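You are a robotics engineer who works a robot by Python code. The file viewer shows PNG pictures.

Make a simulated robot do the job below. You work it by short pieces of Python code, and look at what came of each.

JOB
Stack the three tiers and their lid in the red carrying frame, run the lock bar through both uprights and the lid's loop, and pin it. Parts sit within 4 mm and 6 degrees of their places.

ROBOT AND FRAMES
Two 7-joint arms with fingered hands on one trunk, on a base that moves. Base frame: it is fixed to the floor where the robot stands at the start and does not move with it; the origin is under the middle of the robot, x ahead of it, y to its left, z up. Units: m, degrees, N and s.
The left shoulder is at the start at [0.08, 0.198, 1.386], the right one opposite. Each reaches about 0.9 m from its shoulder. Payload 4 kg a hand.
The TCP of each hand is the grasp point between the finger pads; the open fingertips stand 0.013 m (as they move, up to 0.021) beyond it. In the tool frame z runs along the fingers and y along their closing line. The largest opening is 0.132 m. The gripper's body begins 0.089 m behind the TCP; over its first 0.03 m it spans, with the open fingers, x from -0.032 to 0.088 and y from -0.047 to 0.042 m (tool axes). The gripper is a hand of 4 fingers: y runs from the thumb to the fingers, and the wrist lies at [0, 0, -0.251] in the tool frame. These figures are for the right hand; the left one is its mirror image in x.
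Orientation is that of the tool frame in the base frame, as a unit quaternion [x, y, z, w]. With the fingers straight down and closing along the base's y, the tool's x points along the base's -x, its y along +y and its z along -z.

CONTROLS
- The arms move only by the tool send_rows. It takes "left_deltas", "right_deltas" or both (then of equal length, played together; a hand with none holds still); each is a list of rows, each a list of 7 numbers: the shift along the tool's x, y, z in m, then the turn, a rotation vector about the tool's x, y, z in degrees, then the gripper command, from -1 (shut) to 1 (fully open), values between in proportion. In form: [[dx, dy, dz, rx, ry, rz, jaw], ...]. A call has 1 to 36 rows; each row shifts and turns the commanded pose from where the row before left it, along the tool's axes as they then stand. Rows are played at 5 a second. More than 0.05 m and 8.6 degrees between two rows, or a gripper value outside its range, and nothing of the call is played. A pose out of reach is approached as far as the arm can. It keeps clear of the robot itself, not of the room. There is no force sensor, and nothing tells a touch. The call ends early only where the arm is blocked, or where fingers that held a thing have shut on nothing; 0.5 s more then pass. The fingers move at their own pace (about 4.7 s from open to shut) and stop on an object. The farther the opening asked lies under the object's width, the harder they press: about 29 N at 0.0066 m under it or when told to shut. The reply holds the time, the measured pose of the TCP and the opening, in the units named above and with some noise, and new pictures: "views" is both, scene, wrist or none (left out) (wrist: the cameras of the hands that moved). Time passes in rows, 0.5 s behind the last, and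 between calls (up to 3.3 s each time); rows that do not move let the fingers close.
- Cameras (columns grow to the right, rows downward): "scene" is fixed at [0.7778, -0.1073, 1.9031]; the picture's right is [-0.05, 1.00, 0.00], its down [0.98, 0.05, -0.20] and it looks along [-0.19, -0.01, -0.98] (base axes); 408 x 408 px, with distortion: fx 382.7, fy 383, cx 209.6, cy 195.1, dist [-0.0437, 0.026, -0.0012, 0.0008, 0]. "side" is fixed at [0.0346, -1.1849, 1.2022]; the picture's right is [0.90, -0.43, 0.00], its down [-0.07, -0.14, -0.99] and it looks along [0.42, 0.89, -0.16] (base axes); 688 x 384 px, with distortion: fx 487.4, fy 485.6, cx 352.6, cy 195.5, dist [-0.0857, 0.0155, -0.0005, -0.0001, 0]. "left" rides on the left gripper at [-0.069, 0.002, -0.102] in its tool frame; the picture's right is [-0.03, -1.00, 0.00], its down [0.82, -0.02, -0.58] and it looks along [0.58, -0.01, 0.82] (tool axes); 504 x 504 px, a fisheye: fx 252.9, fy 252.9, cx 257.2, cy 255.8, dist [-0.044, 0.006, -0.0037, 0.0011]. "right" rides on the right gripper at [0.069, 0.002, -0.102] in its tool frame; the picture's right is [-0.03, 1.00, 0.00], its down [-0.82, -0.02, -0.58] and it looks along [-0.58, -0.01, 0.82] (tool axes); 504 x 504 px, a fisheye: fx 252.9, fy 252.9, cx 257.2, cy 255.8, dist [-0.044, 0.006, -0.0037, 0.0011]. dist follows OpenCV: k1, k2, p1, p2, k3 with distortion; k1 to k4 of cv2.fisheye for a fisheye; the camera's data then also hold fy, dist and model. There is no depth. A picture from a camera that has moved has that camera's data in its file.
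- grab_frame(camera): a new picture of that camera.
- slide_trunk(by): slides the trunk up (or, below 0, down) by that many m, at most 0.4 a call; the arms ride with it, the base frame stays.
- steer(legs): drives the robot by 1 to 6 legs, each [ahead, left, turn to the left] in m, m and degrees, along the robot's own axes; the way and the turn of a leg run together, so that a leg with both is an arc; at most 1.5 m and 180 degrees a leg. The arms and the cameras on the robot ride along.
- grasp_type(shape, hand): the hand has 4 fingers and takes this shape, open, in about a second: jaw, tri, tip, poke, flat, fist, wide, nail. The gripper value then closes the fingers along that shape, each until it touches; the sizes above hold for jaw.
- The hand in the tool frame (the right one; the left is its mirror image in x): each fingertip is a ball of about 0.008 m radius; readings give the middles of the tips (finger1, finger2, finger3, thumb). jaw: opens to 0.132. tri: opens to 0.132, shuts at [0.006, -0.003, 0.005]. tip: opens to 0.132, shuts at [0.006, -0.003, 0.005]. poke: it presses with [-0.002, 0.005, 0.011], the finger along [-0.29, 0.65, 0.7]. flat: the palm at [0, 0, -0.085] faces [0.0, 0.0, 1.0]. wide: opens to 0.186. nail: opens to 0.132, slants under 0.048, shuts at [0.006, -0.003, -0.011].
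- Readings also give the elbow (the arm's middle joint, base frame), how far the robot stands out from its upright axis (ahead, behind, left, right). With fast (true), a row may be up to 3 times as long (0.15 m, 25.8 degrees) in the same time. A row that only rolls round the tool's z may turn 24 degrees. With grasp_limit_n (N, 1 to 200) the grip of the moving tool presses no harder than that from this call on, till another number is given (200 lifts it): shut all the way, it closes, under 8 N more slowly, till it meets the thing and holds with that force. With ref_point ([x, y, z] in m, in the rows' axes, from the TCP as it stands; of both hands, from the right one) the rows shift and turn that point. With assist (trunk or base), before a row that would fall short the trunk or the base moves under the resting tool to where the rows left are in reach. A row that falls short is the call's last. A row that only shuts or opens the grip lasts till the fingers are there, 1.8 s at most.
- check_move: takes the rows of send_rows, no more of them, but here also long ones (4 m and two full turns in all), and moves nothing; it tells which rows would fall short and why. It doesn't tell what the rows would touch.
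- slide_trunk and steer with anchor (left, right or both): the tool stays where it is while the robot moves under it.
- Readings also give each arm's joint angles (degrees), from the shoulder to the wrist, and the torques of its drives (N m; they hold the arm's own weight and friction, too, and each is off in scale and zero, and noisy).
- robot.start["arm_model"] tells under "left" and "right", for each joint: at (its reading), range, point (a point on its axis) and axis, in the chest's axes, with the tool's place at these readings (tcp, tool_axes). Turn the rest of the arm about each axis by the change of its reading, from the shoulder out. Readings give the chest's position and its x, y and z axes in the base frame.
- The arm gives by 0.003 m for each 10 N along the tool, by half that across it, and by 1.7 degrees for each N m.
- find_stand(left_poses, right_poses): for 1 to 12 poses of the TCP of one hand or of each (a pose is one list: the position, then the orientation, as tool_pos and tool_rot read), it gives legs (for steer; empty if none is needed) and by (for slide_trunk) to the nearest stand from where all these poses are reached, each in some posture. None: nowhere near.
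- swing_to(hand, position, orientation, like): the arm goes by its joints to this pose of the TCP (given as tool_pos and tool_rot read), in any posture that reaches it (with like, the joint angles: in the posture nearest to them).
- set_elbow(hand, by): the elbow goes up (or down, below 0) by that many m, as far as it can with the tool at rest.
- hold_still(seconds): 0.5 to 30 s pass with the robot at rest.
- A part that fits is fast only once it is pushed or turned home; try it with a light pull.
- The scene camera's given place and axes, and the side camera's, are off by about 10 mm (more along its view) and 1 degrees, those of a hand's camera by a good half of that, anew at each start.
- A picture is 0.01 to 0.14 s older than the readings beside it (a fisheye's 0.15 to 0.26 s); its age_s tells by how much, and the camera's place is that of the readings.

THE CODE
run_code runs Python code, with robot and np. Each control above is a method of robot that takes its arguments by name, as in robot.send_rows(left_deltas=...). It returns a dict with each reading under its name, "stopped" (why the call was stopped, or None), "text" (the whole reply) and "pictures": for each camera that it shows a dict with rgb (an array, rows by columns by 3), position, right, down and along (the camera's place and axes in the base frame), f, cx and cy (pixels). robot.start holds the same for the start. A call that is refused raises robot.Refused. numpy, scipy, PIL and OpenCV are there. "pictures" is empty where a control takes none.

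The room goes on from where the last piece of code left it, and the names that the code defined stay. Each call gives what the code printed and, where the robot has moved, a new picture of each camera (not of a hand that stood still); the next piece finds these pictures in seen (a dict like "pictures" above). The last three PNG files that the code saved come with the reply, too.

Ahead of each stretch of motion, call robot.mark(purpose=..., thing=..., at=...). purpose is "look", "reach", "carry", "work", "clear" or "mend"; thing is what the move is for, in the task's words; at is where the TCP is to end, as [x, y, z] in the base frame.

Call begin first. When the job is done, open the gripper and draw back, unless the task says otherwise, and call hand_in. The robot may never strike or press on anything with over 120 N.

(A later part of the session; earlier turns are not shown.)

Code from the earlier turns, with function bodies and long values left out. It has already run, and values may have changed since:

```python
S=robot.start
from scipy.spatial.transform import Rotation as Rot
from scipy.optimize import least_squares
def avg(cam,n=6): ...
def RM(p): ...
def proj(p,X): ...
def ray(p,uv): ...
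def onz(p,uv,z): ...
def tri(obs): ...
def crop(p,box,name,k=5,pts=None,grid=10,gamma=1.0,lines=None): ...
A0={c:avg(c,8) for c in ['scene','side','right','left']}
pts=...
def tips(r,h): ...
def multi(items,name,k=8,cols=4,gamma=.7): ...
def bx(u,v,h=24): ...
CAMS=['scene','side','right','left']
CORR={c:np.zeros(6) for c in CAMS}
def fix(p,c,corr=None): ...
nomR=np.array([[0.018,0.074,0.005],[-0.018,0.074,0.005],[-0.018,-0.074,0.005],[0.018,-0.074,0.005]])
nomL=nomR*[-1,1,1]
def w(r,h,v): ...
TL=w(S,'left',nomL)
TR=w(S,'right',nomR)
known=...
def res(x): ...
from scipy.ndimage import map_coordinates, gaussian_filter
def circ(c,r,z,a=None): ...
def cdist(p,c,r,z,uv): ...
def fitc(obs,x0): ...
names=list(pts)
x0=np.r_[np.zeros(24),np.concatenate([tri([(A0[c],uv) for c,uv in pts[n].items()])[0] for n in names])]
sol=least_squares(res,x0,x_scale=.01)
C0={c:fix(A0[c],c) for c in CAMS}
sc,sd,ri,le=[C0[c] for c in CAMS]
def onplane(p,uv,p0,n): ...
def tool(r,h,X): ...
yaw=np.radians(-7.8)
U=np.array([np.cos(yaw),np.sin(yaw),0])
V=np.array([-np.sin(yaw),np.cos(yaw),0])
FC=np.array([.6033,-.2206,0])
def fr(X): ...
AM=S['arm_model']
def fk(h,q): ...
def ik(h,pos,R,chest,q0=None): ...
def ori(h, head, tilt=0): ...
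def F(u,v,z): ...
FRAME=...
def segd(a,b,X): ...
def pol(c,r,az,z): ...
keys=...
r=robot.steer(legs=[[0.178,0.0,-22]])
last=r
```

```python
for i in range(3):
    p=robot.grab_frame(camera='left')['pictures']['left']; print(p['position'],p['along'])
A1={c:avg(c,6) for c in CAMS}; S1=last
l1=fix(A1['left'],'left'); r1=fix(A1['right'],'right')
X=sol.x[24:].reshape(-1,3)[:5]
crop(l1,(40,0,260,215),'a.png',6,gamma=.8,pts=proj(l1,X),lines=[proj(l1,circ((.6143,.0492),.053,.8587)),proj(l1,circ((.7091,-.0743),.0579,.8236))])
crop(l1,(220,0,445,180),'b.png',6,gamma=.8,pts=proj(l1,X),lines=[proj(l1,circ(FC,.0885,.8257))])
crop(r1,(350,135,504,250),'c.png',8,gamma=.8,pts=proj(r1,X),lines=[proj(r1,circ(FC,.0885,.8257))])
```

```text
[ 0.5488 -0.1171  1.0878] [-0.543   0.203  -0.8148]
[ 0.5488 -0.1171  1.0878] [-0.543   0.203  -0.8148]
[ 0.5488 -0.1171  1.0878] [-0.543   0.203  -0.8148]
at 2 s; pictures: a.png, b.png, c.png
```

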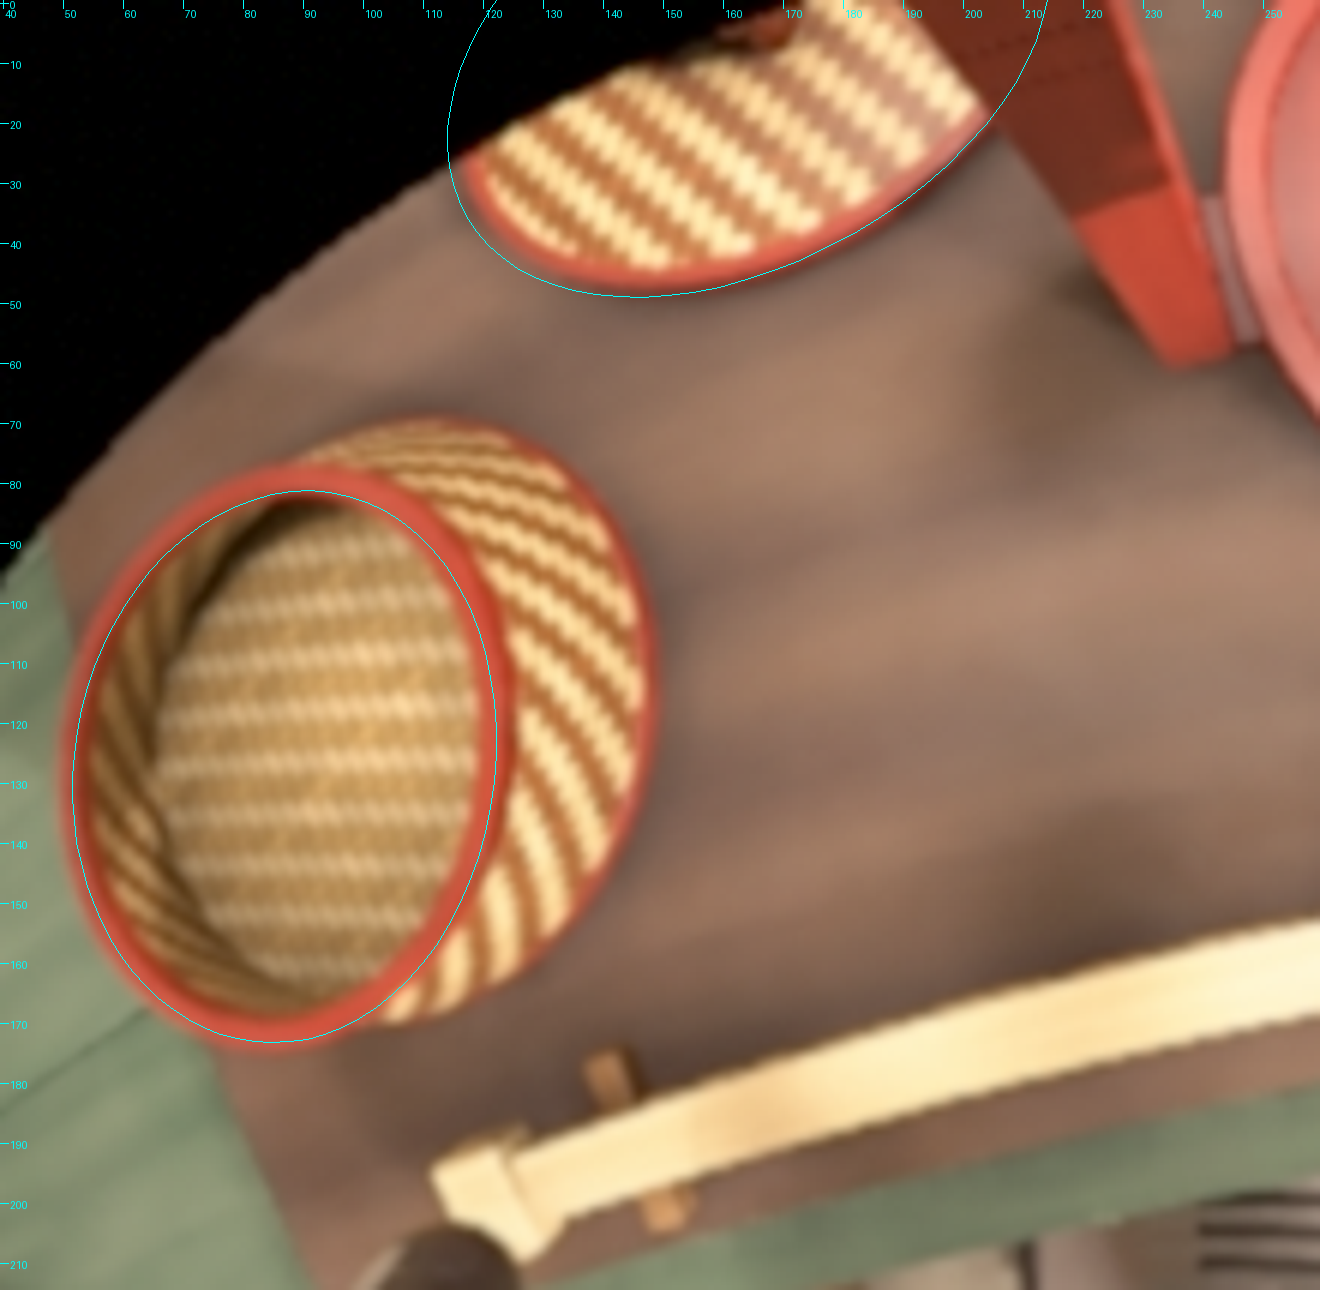

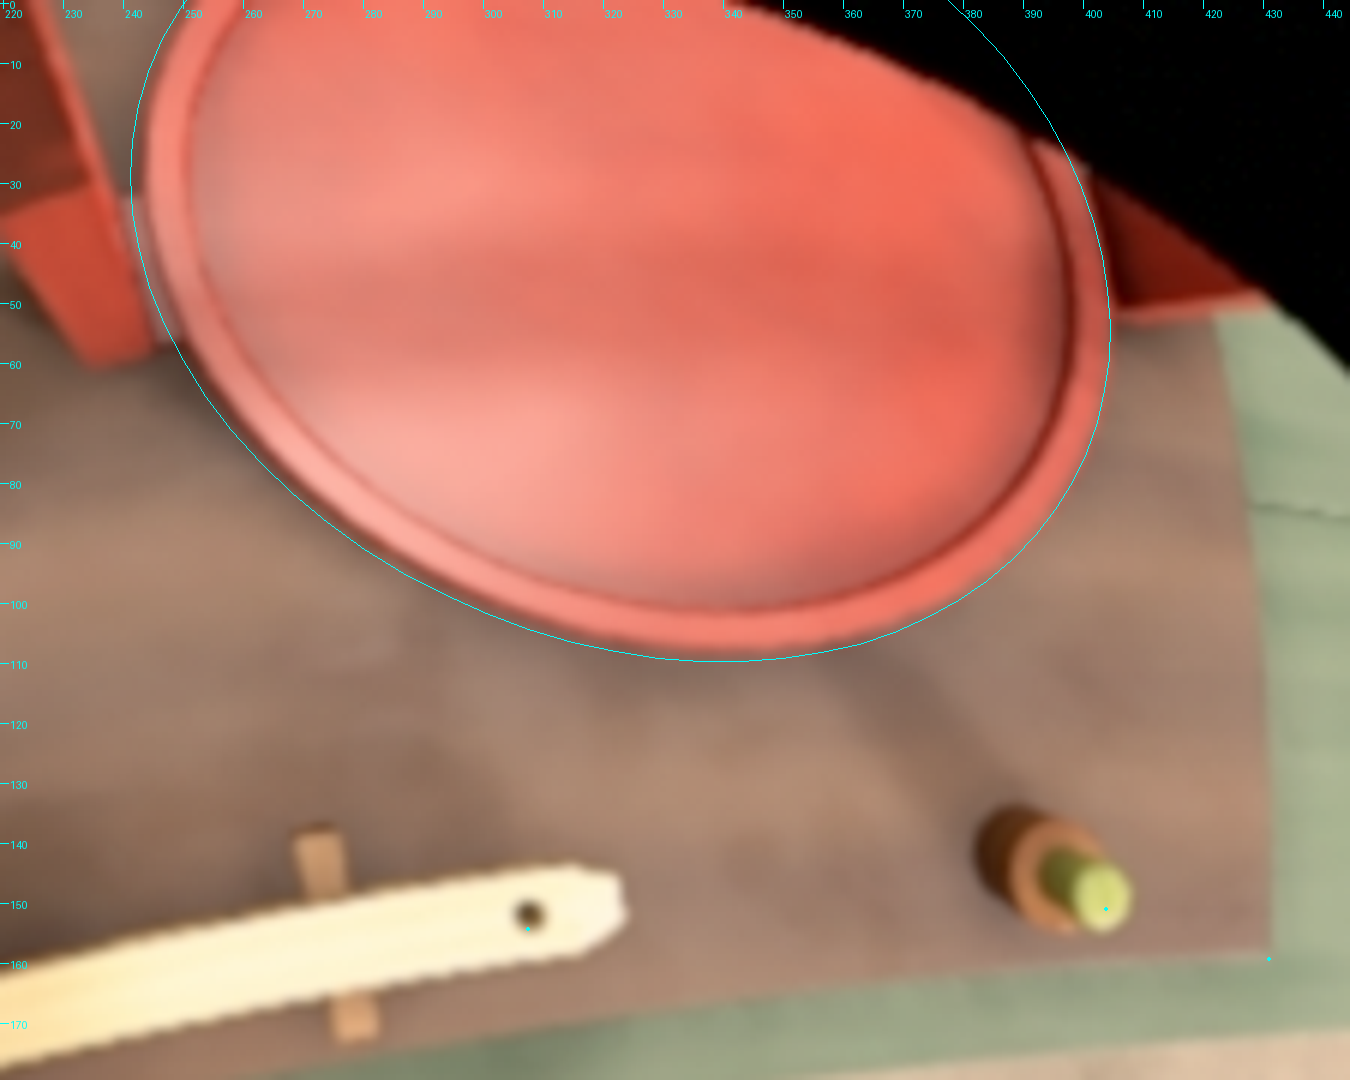

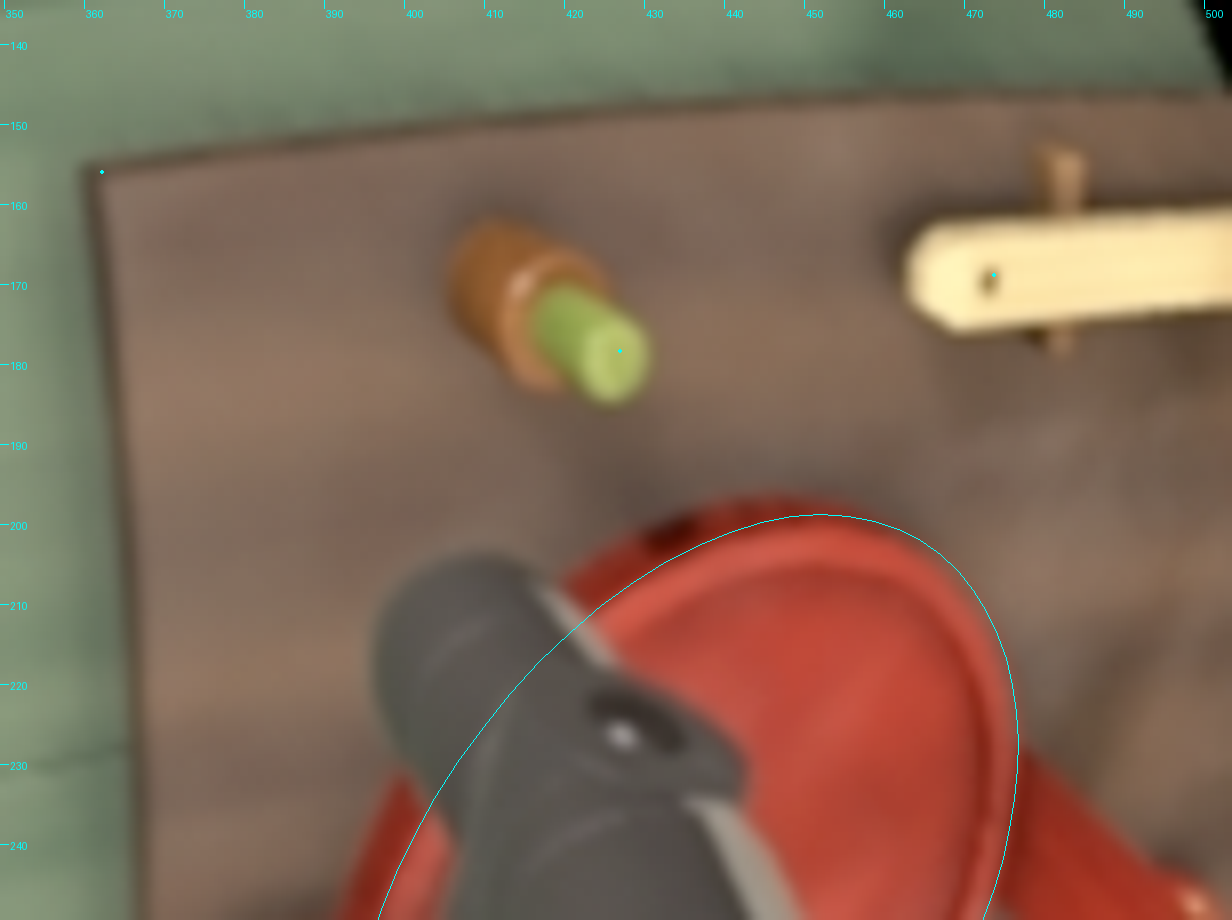

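```python
from scipy.interpolate import CubicSpline, PchipInterpolator
from scipy.spatial.transform import RotationSpline, Slerp
CMD={h:[np.array(last[h+'_tool_pos'],float),Rot.from_quat(last[h+'_tool_rot']),1.0] for h in('left','right')}
def J(op): return float(np.clip(2*op/.132-1,-1,1))
def plan(h,wps,step=.03,dang=7.,nmin=2,ramp=2.5):
    p0,R0,j0=CMD[h]; Ps=[p0];Rs=[R0];Js=[j0]
    for p,R,j in wps:
        Ps.append(Ps[-1] if p is None else np.array(p,float)); Rs.append(Rs[-1] if R is None else R); Js.append(Js[-1] if j is None else j)
    d=[max(np.linalg.norm(Ps[i+1]-Ps[i])/step,np.degrees((Rs[i].inv()*Rs[i+1]).magnitude())/dang,1e-3) for i in range(len(wps))]
    t=np.r_[0,np.cumsum(d)]; Ps=np.array(Ps)
    fp=PchipInterpolator(t,Ps); fR=Slerp(t,Rot.concatenate(Rs))
    tt=np.linspace(0,t[-1],400); pp=fp(tt); RR=fR(tt)
    ds=np.maximum(np.linalg.norm(np.diff(pp,axis=0),axis=1)/step,np.degrees((RR[:-1].inv()*RR[1:]).magnitude())/dang)+1e-9
    s=np.r_[0,np.cumsum(ds)]; n=max(nmin,1)
    while True:
        v=np.minimum(1,np.minimum(np.arange(1,n+1),np.arange(n,0,-1))/ramp)
        if v.sum()>=s[-1]: break
        n+=1
    ti=np.clip(np.interp(np.cumsum(v)/v.sum()*s[-1],s,tt),0,t[-1])
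    return [(fp(x),fR(x),float(np.interp(x,t,Js))) for x in ti]
def torows(h,poses):
    p,R,_=CMD[h]; rows=[]
    for q,Q,j in poses:
        rows.append([*map(float,R.inv().apply(q-p)),*map(float,np.degrees((R.inv()*Q).as_rotvec())),float(j)]); p,R=q,Q
    return rows
def handcaps(h,p,R,j):
    s=1 if h=='right' else -1; y=.008+.033*(j+1); C=[]
    for sx in(1,-1):
        for sy in(1,-1):
            C+=[([sx*.018,sy*y,.008],[sx*.018,sy*(.025+.44*y),-.045],.0095),([sx*.018,sy*(.025+.44*y),-.045],[sx*.018,sy*.033,-.09],.011),([sx*.022,sy*.034,-.097],[sx*.012,sy*.018,-.145],.013)]
    C+=[([0,0,-.10],[0,0,-.18],.03),([0,0,-.2],[0,0,-.24],.036),([0,0,-.255],[0,0,-.256],.048),([s*.03,0,-.115],[s*.075,0,-.115],.006),([s*.073,0,-.108],[s*.078,0,-.125],.016),([-s*.044,0,-.112],[-s*.044,0,-.125],.011)]
    return [(R.apply(a)+p,R.apply(b)+p,r_) for a,b,r_ in C]
def clear(h,poses,X=None):
    X=FRAME if X is None else X
    return np.array([min(segd(a,b,X)-r_ for a,b,r_ in handcaps(h,*q)) for q in poses])
LOG=[]
def go(h,poses,show=True,**kw):
    global last
    for i in range(0,len(poses),36):
        part=poses[i:i+36]
        last=robot.send_rows(**{h+'_deltas':torows(h,part)},**kw); CMD[h]=list(part[-1])
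        if last['stopped']: print('STOPPED',last['stopped']); print(last['text']); return last
    e=np.array(last[h+'_tool_pos'])-CMD[h][0]; a=np.degrees((Rot.from_quat(last[h+'_tool_rot'])*CMD[h][1].inv()).as_rotvec()); LOG.append((h,e,a))
    if show: print(h,'t',last['time_s'],'pos',last[h+'_tool_pos'],'err mm',(e*1000).round(1),'deg',a.round(2),'open',last[h+'_opening'],'\n q',last[h+'_joint angles'],'tq',last[h+'_joint torques'],'chest',last['chest position'],'\n tips',last[h+'_fingertips'])
    return last
def chk(h,poses): print(len(poses),robot.check_move(**{h+'_deltas':torows(h,poses[:36])})['text'])
BIG=np.array([.8565,.002]); MID=np.array([.8345,-.1925]); SM=np.array([.6145,.0488])
ps=plan('left',[([.59,-.015,.975],ori('left',-150),J(.07)),(pol(BIG,.073,172.2,.905),ori('left',-97.8),J(.04))])
print(clear('left',ps).round(3)); chk('left',ps)
```

```text
[0.042 0.039 0.044 0.051 0.035 0.032 0.042 0.041 0.048 0.059 0.072 0.081 0.088 0.104 0.126 0.141 0.148]
17 every row is in reach
left fingertips at the last pose, as now bent (base frame): [[0.711, 0.042, 0.901], [0.706, 0.006, 0.901], [0.853, -0.013, 0.901], [0.857, 0.022, 0.901]]
at 2 s; pictures: scene, side
```

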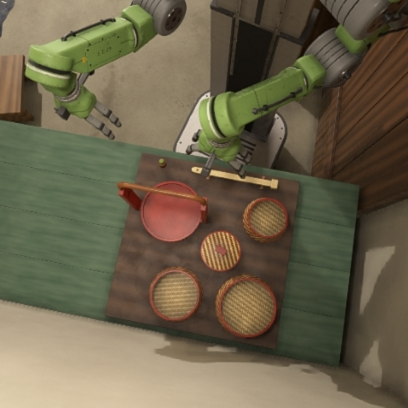

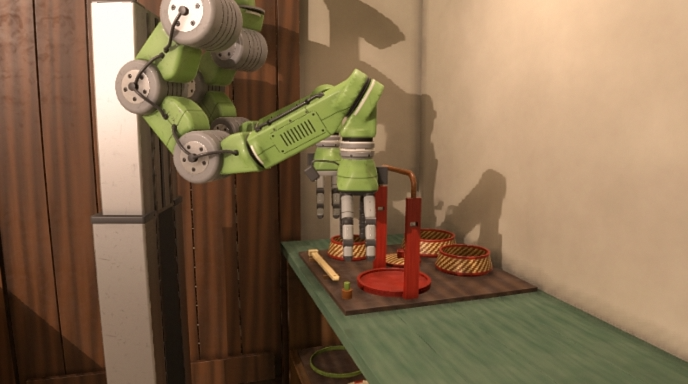

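```python
robot.mark(purpose='reach',thing='the largest tier',at=list(map(float,pol(BIG,.0755,172.2,.852))))
go('left',ps)
A2={c:avg(c,4) for c in ['left','side','scene']}; S2=last; K2=list(CMD['left'])
l2=fix(A2['left'],'left')
crop(l2,(60,130,450,470),'a.png',3,gamma=.8,grid=20,lines=[proj(l2,circ(BIG,.073,.859)),proj(l2,circ(MID,.063,.859)),proj(l2,circ((.7091,-.0743),.056,.8236)),proj(l2,circ(FC,.087,.8257))])
```

```text
left t 6.0 pos [0.7827, 0.0146, 0.9051] err mm [-1.5  2.7  0.1] deg [-0.15  0.17  0.1 ] open 0.0399 
 q [9.1, 7.8, 37.3, 57.5, 134.0, 128.7, -41.0] tq [-0.99, 12.81, 12.68, 6.29, -0.01, -0.11, -0.07] chest [0.1747, -0.0337, 1.386] 
 tips [[-0.0176, 0.0272, 0.0045], [0.018, 0.0275, 0.0052], [0.018, -0.0283, 0.0052], [-0.0182, -0.0284, 0.0045]]
at 6 s; pictures: scene, left, side, a.png
```

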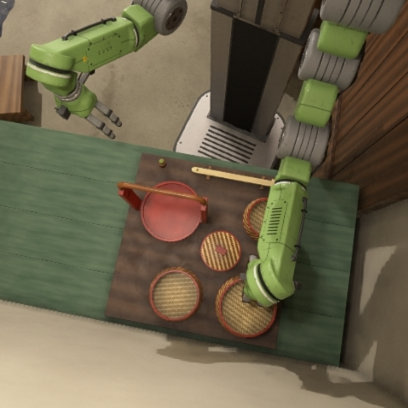

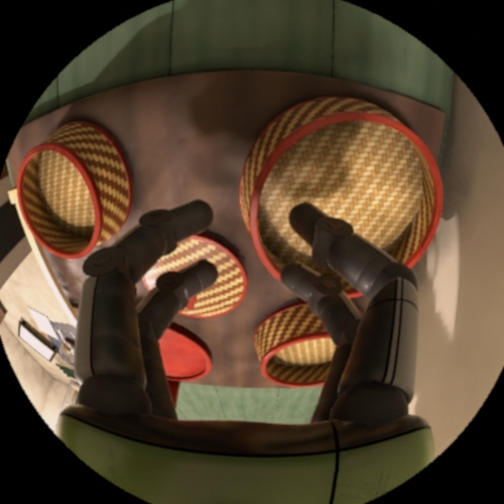

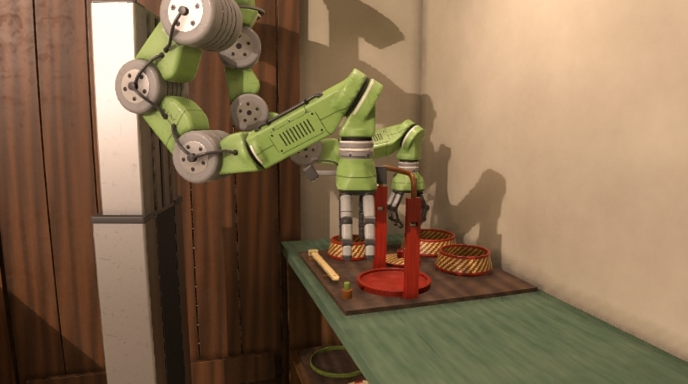

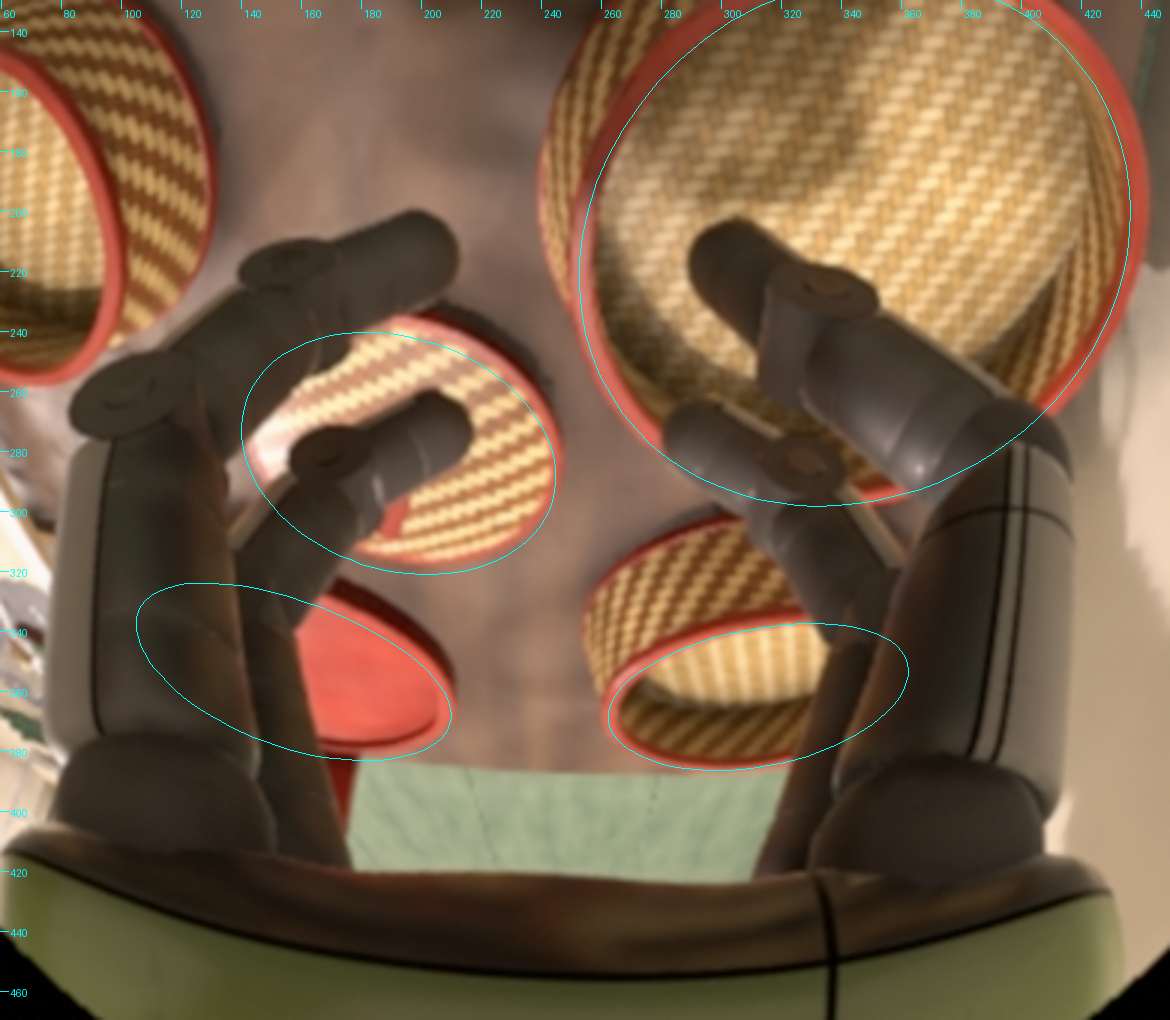

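```python
def redness(p):
    a=p['rgb'].astype(float); return (a[...,0]-2*a[...,1]+a[...,2])/(a.sum(2)+120)*3
def ridge(p,X,search=7,wmin=1.5,wmax=14,thr=.33,img=None):
    im=redness(p) if img is None else img; q=proj(p,X); out=[]; s=np.arange(-search-wmax/2-2,search+wmax/2+2,.25)
    for i in range(1,len(q)-1):
        t=q[i+1]-q[i-1]; t/=np.linalg.norm(t); n=np.array([-t[1],t[0]]); L=q[i]+s[:,None]*n
        if L.min()<1 or L[:,0].max()>im.shape[1]-2 or L[:,1].max()>im.shape[0]-2: continue
        v=map_coordinates(im,[L[:,1],L[:,0]],order=1); m=np.where(abs(s)<=search,v,-1); k=m.argmax()
        if v[k]<thr: continue
        hm=v[k]*.55; a=k;b=k
        while a>0 and v[a]>hm:a-=1
        while b<len(s)-1 and v[b]>hm:b+=1
        if a==0 or b==len(s)-1 or not wmin<=s[b]-s[a]<=wmax: continue
        out.append(q[i]+n*(s[a]+s[b])/2)
    return np.array(out).reshape(-1,2)
def curved(p,X,uv):
    q=proj(p,X); D=np.linalg.norm(q[None,1:-1]-uv[:,None],axis=2); i=D.argmin(1)+1
    t=q[i+1]-q[i-1]; t/=np.linalg.norm(t,axis=1)[:,None]; d=uv-q[i]; return t[:,0]*d[:,1]-t[:,1]*d[:,0]
PIC={'scene':('scene',A0['scene']),'side':('side',A0['side']),'right':('right',A0['right']),'left':('left',A0['left']),'r1':('right',A1['right']),'l1':('left',A1['left']),'l2':('left',A2['left'])}
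pts['FR'].update({'l1':(431.6,158.2),'r1':(362.2,156.6)}); pts['hole'].update({'l1':(307.7,152),'r1':(473.2,169.6)}); pts['pin'].update({'l1':(403.3,149),'r1':(426.3,179.2)})
LID=np.array([.7091,-.0743])
CIR={'big':[*BIG,.073,.859],'mid':[*MID,.063,.859],'small':[*SM,.053,.859]}
cobs=[]
for pn,cs in {'scene':['big','mid','small'],'side':['mid','small'],'l1':['small'],'l2':['big','mid','small'],'right':['mid']}.items():
    p=fix(PIC[pn][1],PIC[pn][0])
    for cn in cs:
        c=CIR[cn]; uv=ridge(p,circ(c[:2],c[2],c[3]),search=5 if pn=='l2' else 2,wmax=12 if pn=='l2' else 8 if pn=='l1' else 4.5); cobs.append((pn,cn,uv)); print(pn,cn,len(uv))
crop(l2,(0,60,470,400),'a.png',3,gamma=.8,grid=20,pts=np.vstack([o[2] for o in cobs if o[0]=='l2']))
multi([(l2,bx(200,215)),(l2,bx(205,273)),(l2,bx(293,276)),(l2,bx(304,218)),(l2,bx(441,108)),(A2['side'],bx(404,212)),(A1['side'],bx(358,250)),(A1['scene'],bx(108,125))],'b.png')
```

```text
scene big 47
scene mid 26
scene small 62
side mid 54
side small 50
l1 small 71
l2 big 52
l2 mid 42
l2 small 71
right mid 61
at 6 s; pictures: a.png, b.png
```

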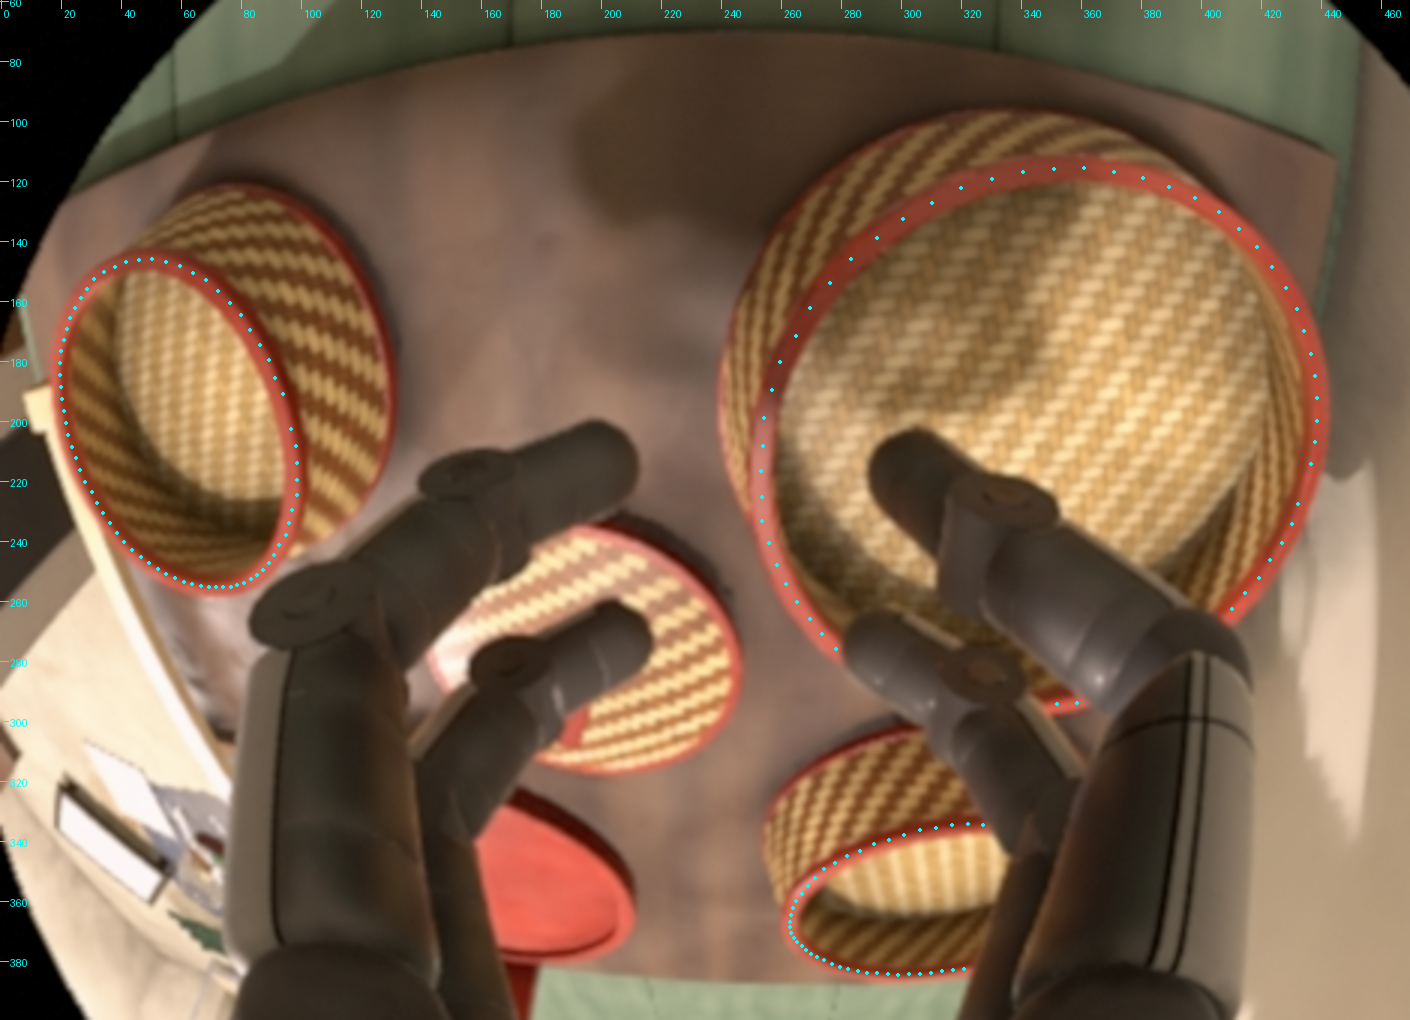

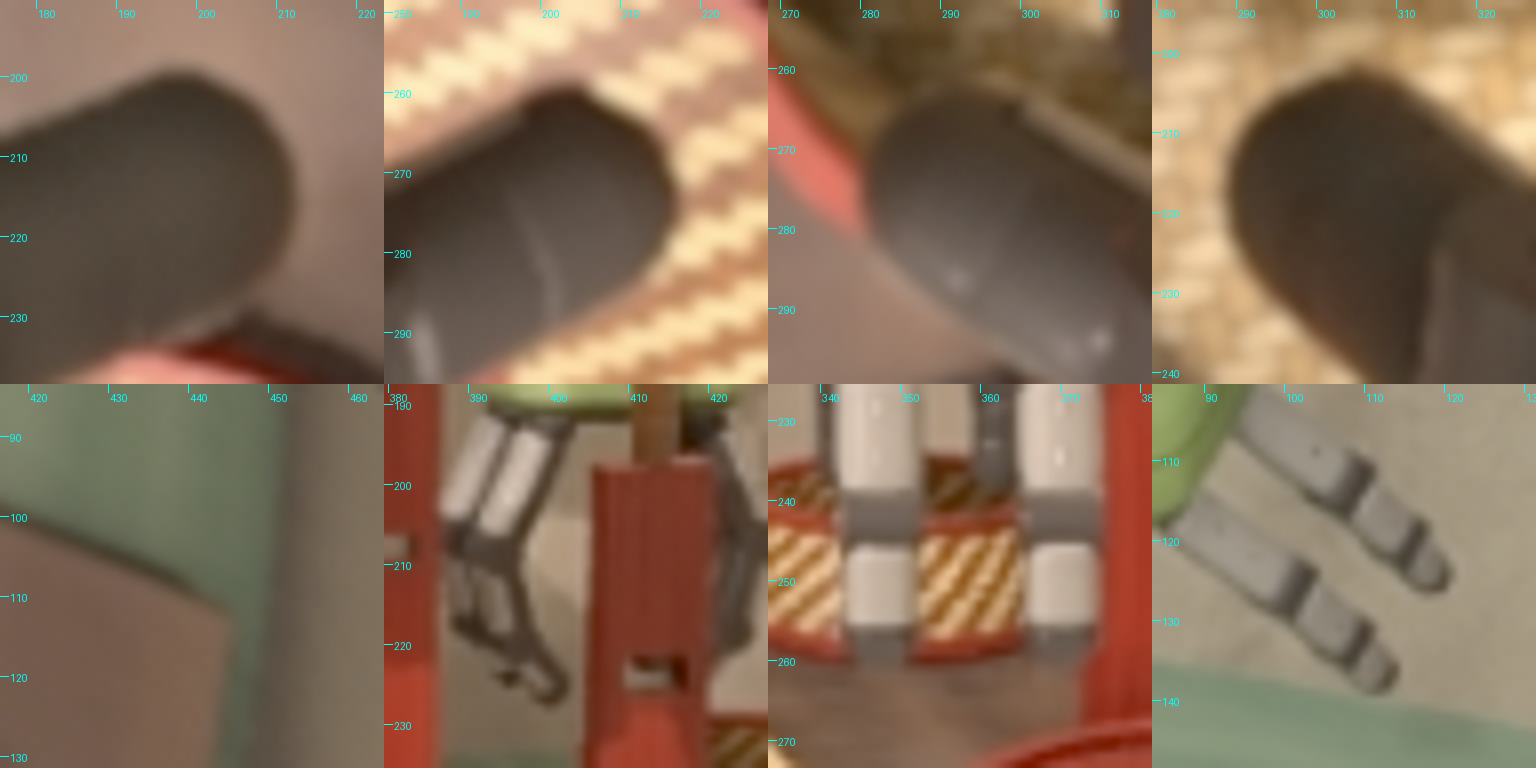

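```python
POSE={'left':('left',S),'right':('right',S),'l1':('left',S1),'r1':('right',S1),'l2':('left',S2)}
pts['BL']={'l2':(445.3,112),'scene':(275.1,348.1)}
n2=nomL*[1,.028/.074,1]
KN=[] # picture, pose id, tool point, uv, sigma
for c,Xk,uv,s in known:
    for h,T_,N in(('left',TL,nomL),('right',TR,nomR)):
        for i in range(4):
            if np.allclose(T_[i],Xk): KN.append((c,h,N[i],uv,.7 if c in('left','right') else s))
KN+=[('l2','l2',n2[i],uv,.7) for i,uv in enumerate([(196,216.5),(202.7,274.2),(294.5,276),(305.2,218.8)])]
KN+=[('side','r1',nomR[3],(347.6,256.7),.6),('side','r1',nomR[2],(370,256.4),.6),('scene','r1',nomR[0],(117.6,123.6),.7),('scene','r1',nomR[1],(111,136),.7),('side','l2',n2[1],(399.8,224.8),.6)]
DP={}; PX={}
def pert(pid,d):
    h,r=POSE[pid]; c=np.array(r[h+'_tool_pos']); R=Rot.from_rotvec(d[3:]); return (lambda X:R.apply(X-c)+c+d[:3]),R
def cam(pn,corr=None,dp=None):
    c,p=PIC[pn]; q=fix(p,c,None if corr is None else corr[c]); dp=DP if dp is None else dp
    if pn in dp:
        f,R=pert(pn,dp[pn]); q['position']=f(q['position'])
        for k in('right','down','along'): q[k]=R.apply(q[k])
    return q
MNT={}
for h in('left','right'):
    Rt=Rot.from_quat(S[h+'_tool_rot']); MNT[h]=(Rt.inv().apply(A0[h]['position']-S[h+'_tool_pos']),Rt.inv().apply(RM(A0[h])))
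def toolpose(h,p):
    R=Rot.from_matrix(RM(p).T@MNT[h][1]); return p['position']-R.apply(MNT[h][0]),R
def bundle(extra=None):
    names=list(pts); pids=list(POSE); cn=list(CIR)
    def unpack(x):
        corr={c:x[6*i:6*i+6] for i,c in enumerate(CAMS)}; k=24
        dp={n:x[k+6*i:k+6*i+6] for i,n in enumerate(pids)}; k+=6*len(pids)
        X={n:x[k+3*i:k+3*i+3] for i,n in enumerate(names)}; k+=3*len(names)
        return corr,dp,X,{n:x[k+4*i:k+4*i+4] for i,n in enumerate(cn)}
    def f(x,verbose=False):
        corr,dp,X,C=unpack(x); Q={pn:cam(pn,corr,dp) for pn in PIC}; r=[]
        for i,c in enumerate(CAMS):
            s=(.007,.01) if i<2 else (.005,.008); r+=list(corr[c][:3]/s[0])+list(corr[c][3:]/s[1])
        for n in pids: r+=list(dp[n][:3]/.0008)+list(dp[n][3:]/.002)
        for n in names:
            for pn,uv in pts[n].items():
                e=proj(Q[pn],X[n])[0]-uv; r+=list(e/.5)
                if verbose and abs(e).max()>1: print(n,pn,e)
        for pn,pid,t,uv,s in KN:
            p,R=toolpose(POSE[pid][0],PIC[pid][1]); e=proj(Q[pn],pert(pid,dp[pid])[0](R.apply(t)+p))[0]-uv; r+=list(e/s)
            if verbose and abs(e).max()>1: print(pn,pid,t,e)
        for pn,c,uv in cobs:
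            e=curved(Q[pn],circ(C[c][:2],C[c][2],C[c][3],np.linspace(-.02,2*np.pi+.02,300)),uv); r+=list(e/(.3*np.sqrt(len(uv)/6)))
            if verbose: print(pn,c,e.mean().round(2),e.std().round(2),end='; ')
        r+=[(X['FR'][2]-X[k][2])/.0003 for k in('FL','BR','BL')]+[np.dot(X['FL']-X['FR'],X['BR']-X['FR'])/.0002]+list((X['FL']+X['BR']-X['FR']-X['BL'])[:2]/.0005)
        if extra: r+=extra(X,C)
        return np.array(r)
    x0=np.concatenate([CORR[c] for c in CAMS]+[DP.get(n,np.zeros(6)) for n in pids]+[PX[n] if n in PX else tri([(cam(pn),uv) for pn,uv in pts[n].items()])[0] for n in names]+[CIR[c] for c in cn])
    s=least_squares(f,x0,x_scale=.003,loss='soft_l1',f_scale=2,max_nfev=12); f(s.x,True)
    corr,dp,X,C=unpack(s.x); CORR.update(corr);DP.update(dp);PX.update(X);CIR.update(C); print('\ncost',s.cost)
    for D in(corr,dp,{k:v for k,v in X.items() if k[0]!='s' or len(k)>2},C):
        for k,v in D.items(): print(k,v)
bundle()
```

```text
right right [-0.018  0.074  0.005] [ 0.2443 -1.4475]
left left [-0.018  0.074  0.005] [1.1845 0.8999]
left left [0.018 0.074 0.005] [ 0.4005 -1.1254]
left left [-0.018 -0.074  0.005] [-0.7357  1.4443]
l2 l2 [-0.018  0.028  0.005] [-3.0023 -0.4581]
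l2 l2 [0.018 0.028 0.005] [-2.624  -1.5847]
l2 l2 [ 0.018 -0.028  0.005] [ 4.1636 -0.6008]
l2 l2 [-0.018 -0.028  0.005] [2.5117 0.2242]
scene big 0.06 0.1; scene mid 0.08 0.14; scene small 0.17 0.21; side mid -0.25 0.2; side small -0.31 0.28; l1 small 0.08 0.33; l2 big -0.02 0.44; l2 mid 0.13 0.33; l2 small -0.13 0.43; right mid -0.19 0.24; 
cost 96.72242770527478
scene [-0.0008 -0.0023 -0.0042  0.0065  0.0073 -0.002 ]
side [-0.0023  0.0026 -0.0046  0.0058  0.0042 -0.0066]
right [-0.0065 -0.0022  0.0027 -0.0046 -0.0035 -0.0093]
left [ 0.006  -0.0049 -0.0046 -0.0182 -0.0041 -0.0054]
left [ 0.0001  0.0001  0.0001 -0.0001  0.0003  0.0004]
right [ 0.0005  0.0003 -0.0009  0.     -0.0008 -0.0003]
l1 [-0.001   0.0011  0.0005  0.0007  0.0007  0.0003]
r1 [ 0.0003 -0.0001 -0.0008  0.0003 -0.      0.0006]
l2 [ 0.0001 -0.0014  0.0009 -0.0001  0.0013  0.0004]
FR [ 0.4298 -0.3227  0.8089]
FL [0.4929 0.1524 0.8088]
BR [ 0.9054 -0.3858  0.8089]
hole [ 0.4802 -0.1518  0.8286]
pin [ 0.4638 -0.2571  0.8459]
BL [0.9686 0.0895 0.809 ]
big [0.8577 0.0041 0.0739 0.8587]
mid [ 0.8363 -0.1909  0.0635  0.8584]
small [0.6156 0.0515 0.0534 0.8578]
at 6 s; pictures: none, as the robot has not moved
```

```python
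KN0=list(KN)
def vis(t,d=.002):
    s=np.sign(t[1]); return t+d*(np.array([0,.27*s,.96]) if abs(t[1])>.05 else np.array([0,-.75*s,.66]))
KN=[(a,b,vis(t),uv,s) for a,b,t,uv,s in KN0]
def ex(X,C): return [(C['big'][3]-C['mid'][3])/.0002,(C['small'][3]-C['mid'][3])/.0002,(C['big'][2]+C['small'][2]-2*C['mid'][2])/.0002]
bundle(ex)
l2=cam('l2'); p_,R_=toolpose('left',A2['left'])
print(R_.inv().apply(onplane(fix(A2['left'],'left'),[(155,217),(102,260),(334,226)],R_.apply([-.028,0,0])+p_,R_.apply([1.,0,0]))-p_))
```

```text
BR right [1.0396 0.3811]
right right [0.018  0.0745 0.0069] [0.1325 1.0194]
right right [-0.018   0.0745  0.0069] [ 0.4111 -1.6454]
left left [0.018  0.0745 0.0069] [-0.2286 -1.5971]
left left [-0.018  -0.0745  0.0069] [-0.1369  1.2971]
l2 l2 [0.018  0.0265 0.0063] [-0.2656 -1.2141]
l2 l2 [ 0.018  -0.0265  0.0063] [ 1.5552 -0.2942]
scene big 0.06 0.1; scene mid 0.03 0.14; scene small 0.18 0.2; side mid -0.25 0.2; side small -0.29 0.27; l1 small 0.1 0.33; l2 big -0.0 0.45; l2 mid 0.1 0.33; l2 small -0.13 0.43; right mid -0.22 0.24; 
cost 76.155604486139
scene [-0.0008 -0.0015 -0.0029  0.0068  0.0074 -0.0019]
side [-0.0022  0.0055 -0.005   0.0068  0.0043 -0.006 ]
right [-0.0064 -0.0032  0.0035 -0.0042 -0.0043 -0.0094]
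left [ 0.0061 -0.0058 -0.0032 -0.0184 -0.0044 -0.0061]
left [ 0.      0.0002  0.0003 -0.0001  0.0006  0.0003]
right [ 0.0005  0.0003 -0.0009  0.0001 -0.0006 -0.0002]
l1 [-0.0009  0.0012  0.0006  0.0005  0.0007  0.    ]
r1 [ 0.0003 -0.0004 -0.0008  0.0002 -0.0002  0.0004]
l2 [-0.     -0.0012  0.0007  0.0002  0.0016  0.0006]
FR [ 0.4297 -0.3228  0.8069]
FL [0.4928 0.1528 0.8068]
BR [ 0.9054 -0.386   0.8068]
hole [ 0.4801 -0.1517  0.8267]
pin [ 0.4638 -0.2571  0.844 ]
BL [0.9687 0.0898 0.8069]
big [0.8577 0.0042 0.074  0.8565]
mid [ 0.8364 -0.1909  0.0637  0.8565]
small [0.6157 0.0516 0.0534 0.8564]
[[-0.028   0.0391 -0.0132]
 [-0.028   0.0491 -0.0433]
 [-0.028  -0.0334 -0.0172]]
at 6 s; pictures: none, as the robot has not moved
```

```python
CMD['left'][0]=CMD['left'][0]+[-.0012,.0013,.0006]; CMD['left'][1]=Rot.from_rotvec(np.radians([-.05,.13,.06]))*CMD['left'][1]; LOG.clear()
BIG,MID,SM=[np.array(CIR[k][:2]) for k in('big','mid','small')]
g=pol(BIG,.0755,172.2,.846); RV=ori('left',-97.8)
robot.mark(purpose='reach',thing='the largest tier',at=list(map(float,g)))
def grip(h,j,n=1): return [(CMD[h][0],CMD[h][1],j)]*n
ps=plan('left',[(g,RV,J(.028))],step=.018)
go('left',ps+[(g,RV,-1.)]*2)
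A3={c:avg(c,3) for c in ['left','side']}; S3=last; K3=list(CMD['left'])
```

```text
left t 10.2 pos [0.7831, 0.016, 0.8464] err mm [0.2 1.6 0.4] deg [-0.08  0.09  0.1 ] open 0.0027 
 q [9.2, 10.8, 28.0, 55.5, 141.6, 115.5, -33.4] tq [-0.14, 13.5, 13.08, 6.89, 0.04, -0.11, -0.12] chest [0.1746, -0.0337, 1.386] 
 tips [[-0.0175, 0.0069, 0.0041], [0.0181, 0.008, 0.0043], [0.0182, -0.0068, 0.0036], [-0.0184, -0.0071, 0.0044]]
at 10 s; pictures: scene, left, side
```

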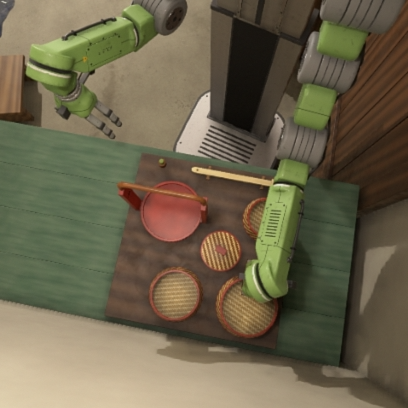

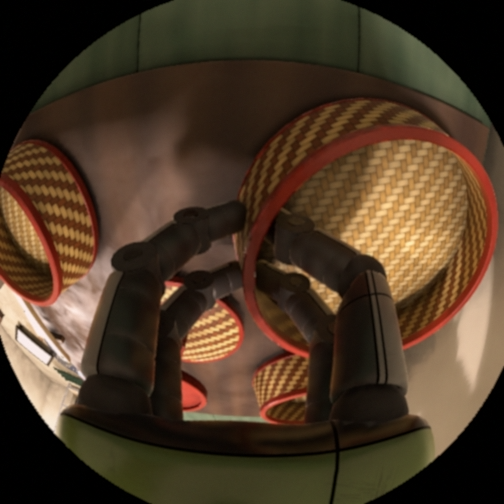

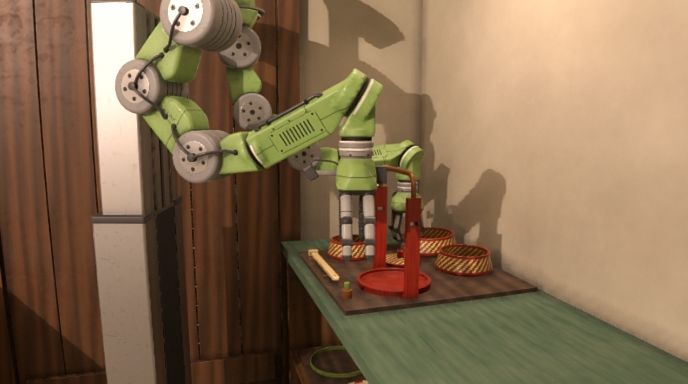

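```python
def circ3(x,r,a=None,dz=0):
    return Rot.from_rotvec([x[3],x[4],0]).apply(circ((0,0),r,dz,a))+x[:3]
AA=np.linspace(-.02,2*np.pi+.02,400)
def fitrim(views,x0,r,its=(12,6,4)):
    x=np.array(x0,float)
    for se in its:
        O=[(p,ridge(p,circ3(x,r,np.linspace(0,2*np.pi,121)),search=se if wm>6 else min(se,2.5),wmax=wm)) for p,wm in views]; O=[o for o in O if len(o[1])]
        s=least_squares(lambda y:np.concatenate([curved(p,circ3(y,r,AA),uv) for p,uv in O]),x,x_scale=[.001]*3+[.01]*2,loss='soft_l1',f_scale=.7); x=s.x
    print('rim',x[:3],'frame',fr(x[:3])[0],'tilt about U,V',np.degrees([x[3:]@U[:2],x[3:]@V[:2]]).round(2),'rms',s.fun.std().round(2),[len(o[1]) for o in O])
    return x,O
l3=fix(A3['left'],'left'); x3,O=fitrim([(l3,22)],[*BIG,.8565,0,0],.074)
crop(l3,(200,80,504,380),'a.png',4,gamma=.7,grid=20,pts=O[0][1],lines=[proj(l3,circ3(x3,.074))])
```

```text
rim [0.8547 0.0068 0.8619] frame [0.2182 0.2595 0.8619] tilt about U,V [-0.3  -0.88] rms 0.68 [87]
at 10 s; pictures: a.png
```

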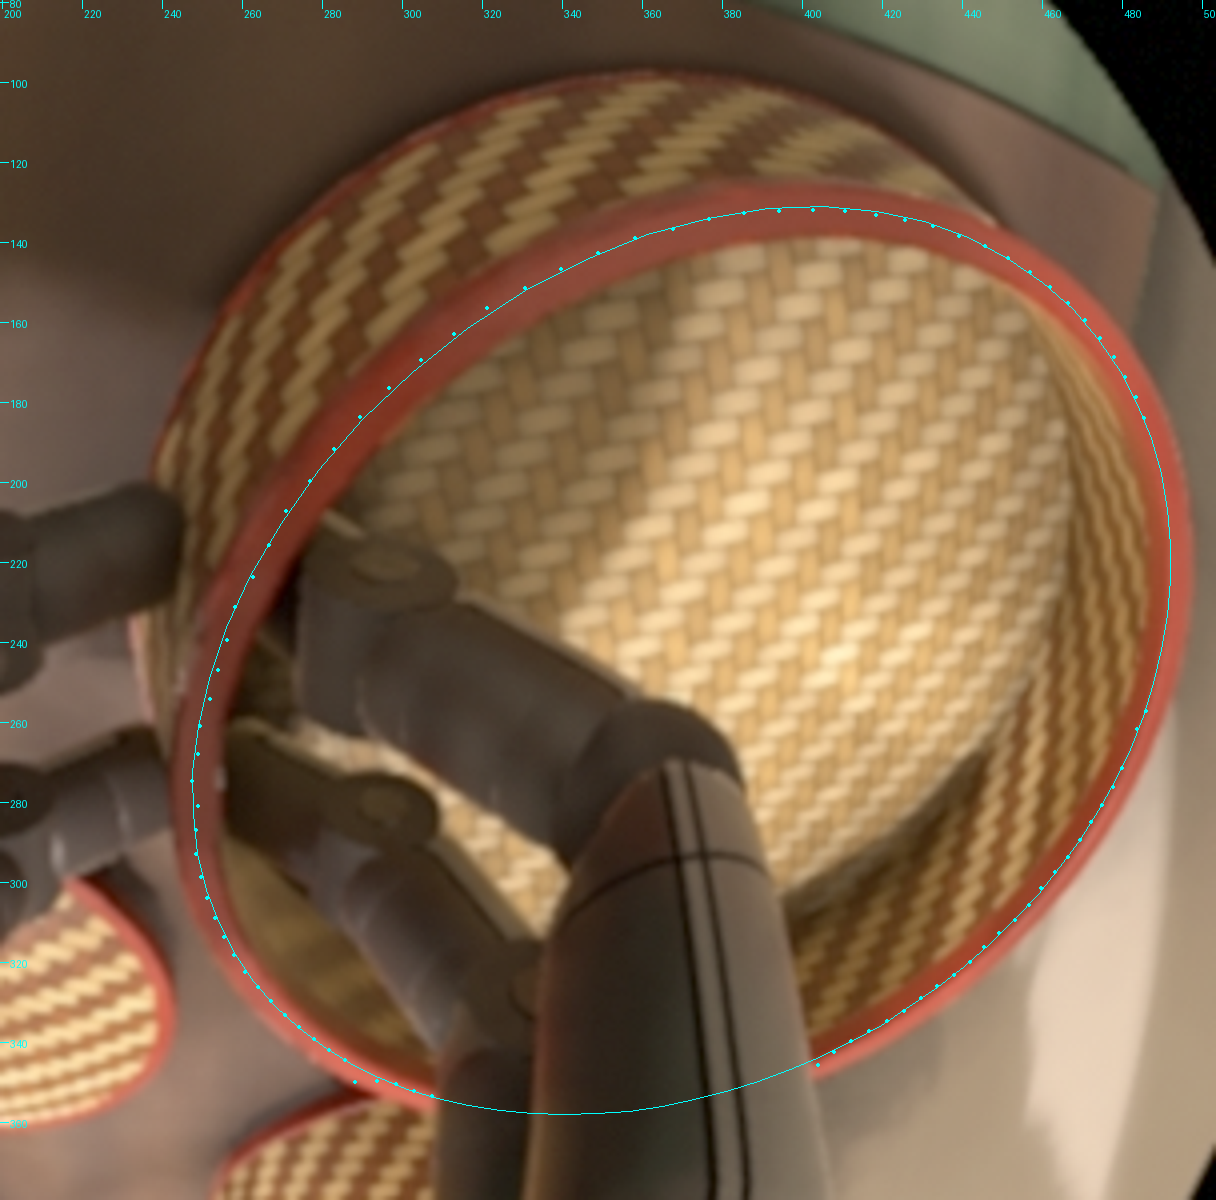

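```python
sd=cam('side')
L=[proj(sd,circ(BIG,.074,.8565))]
multi([(A0['side'],(395,215,465,265),None,L),(A3['side'],(395,215,465,265),None,L)],'a.png',k=11,cols=2)
crop(l3,(0,50,504,430),'b.png',3,gamma=.7,grid=20,pts=proj(l3,[PX['BL']]),lines=[proj(l3,circ(CIR[k][:2],CIR[k][2],CIR[k][3])) for k in CIR])
```

```text
at 10 s; pictures: a.png, b.png
```

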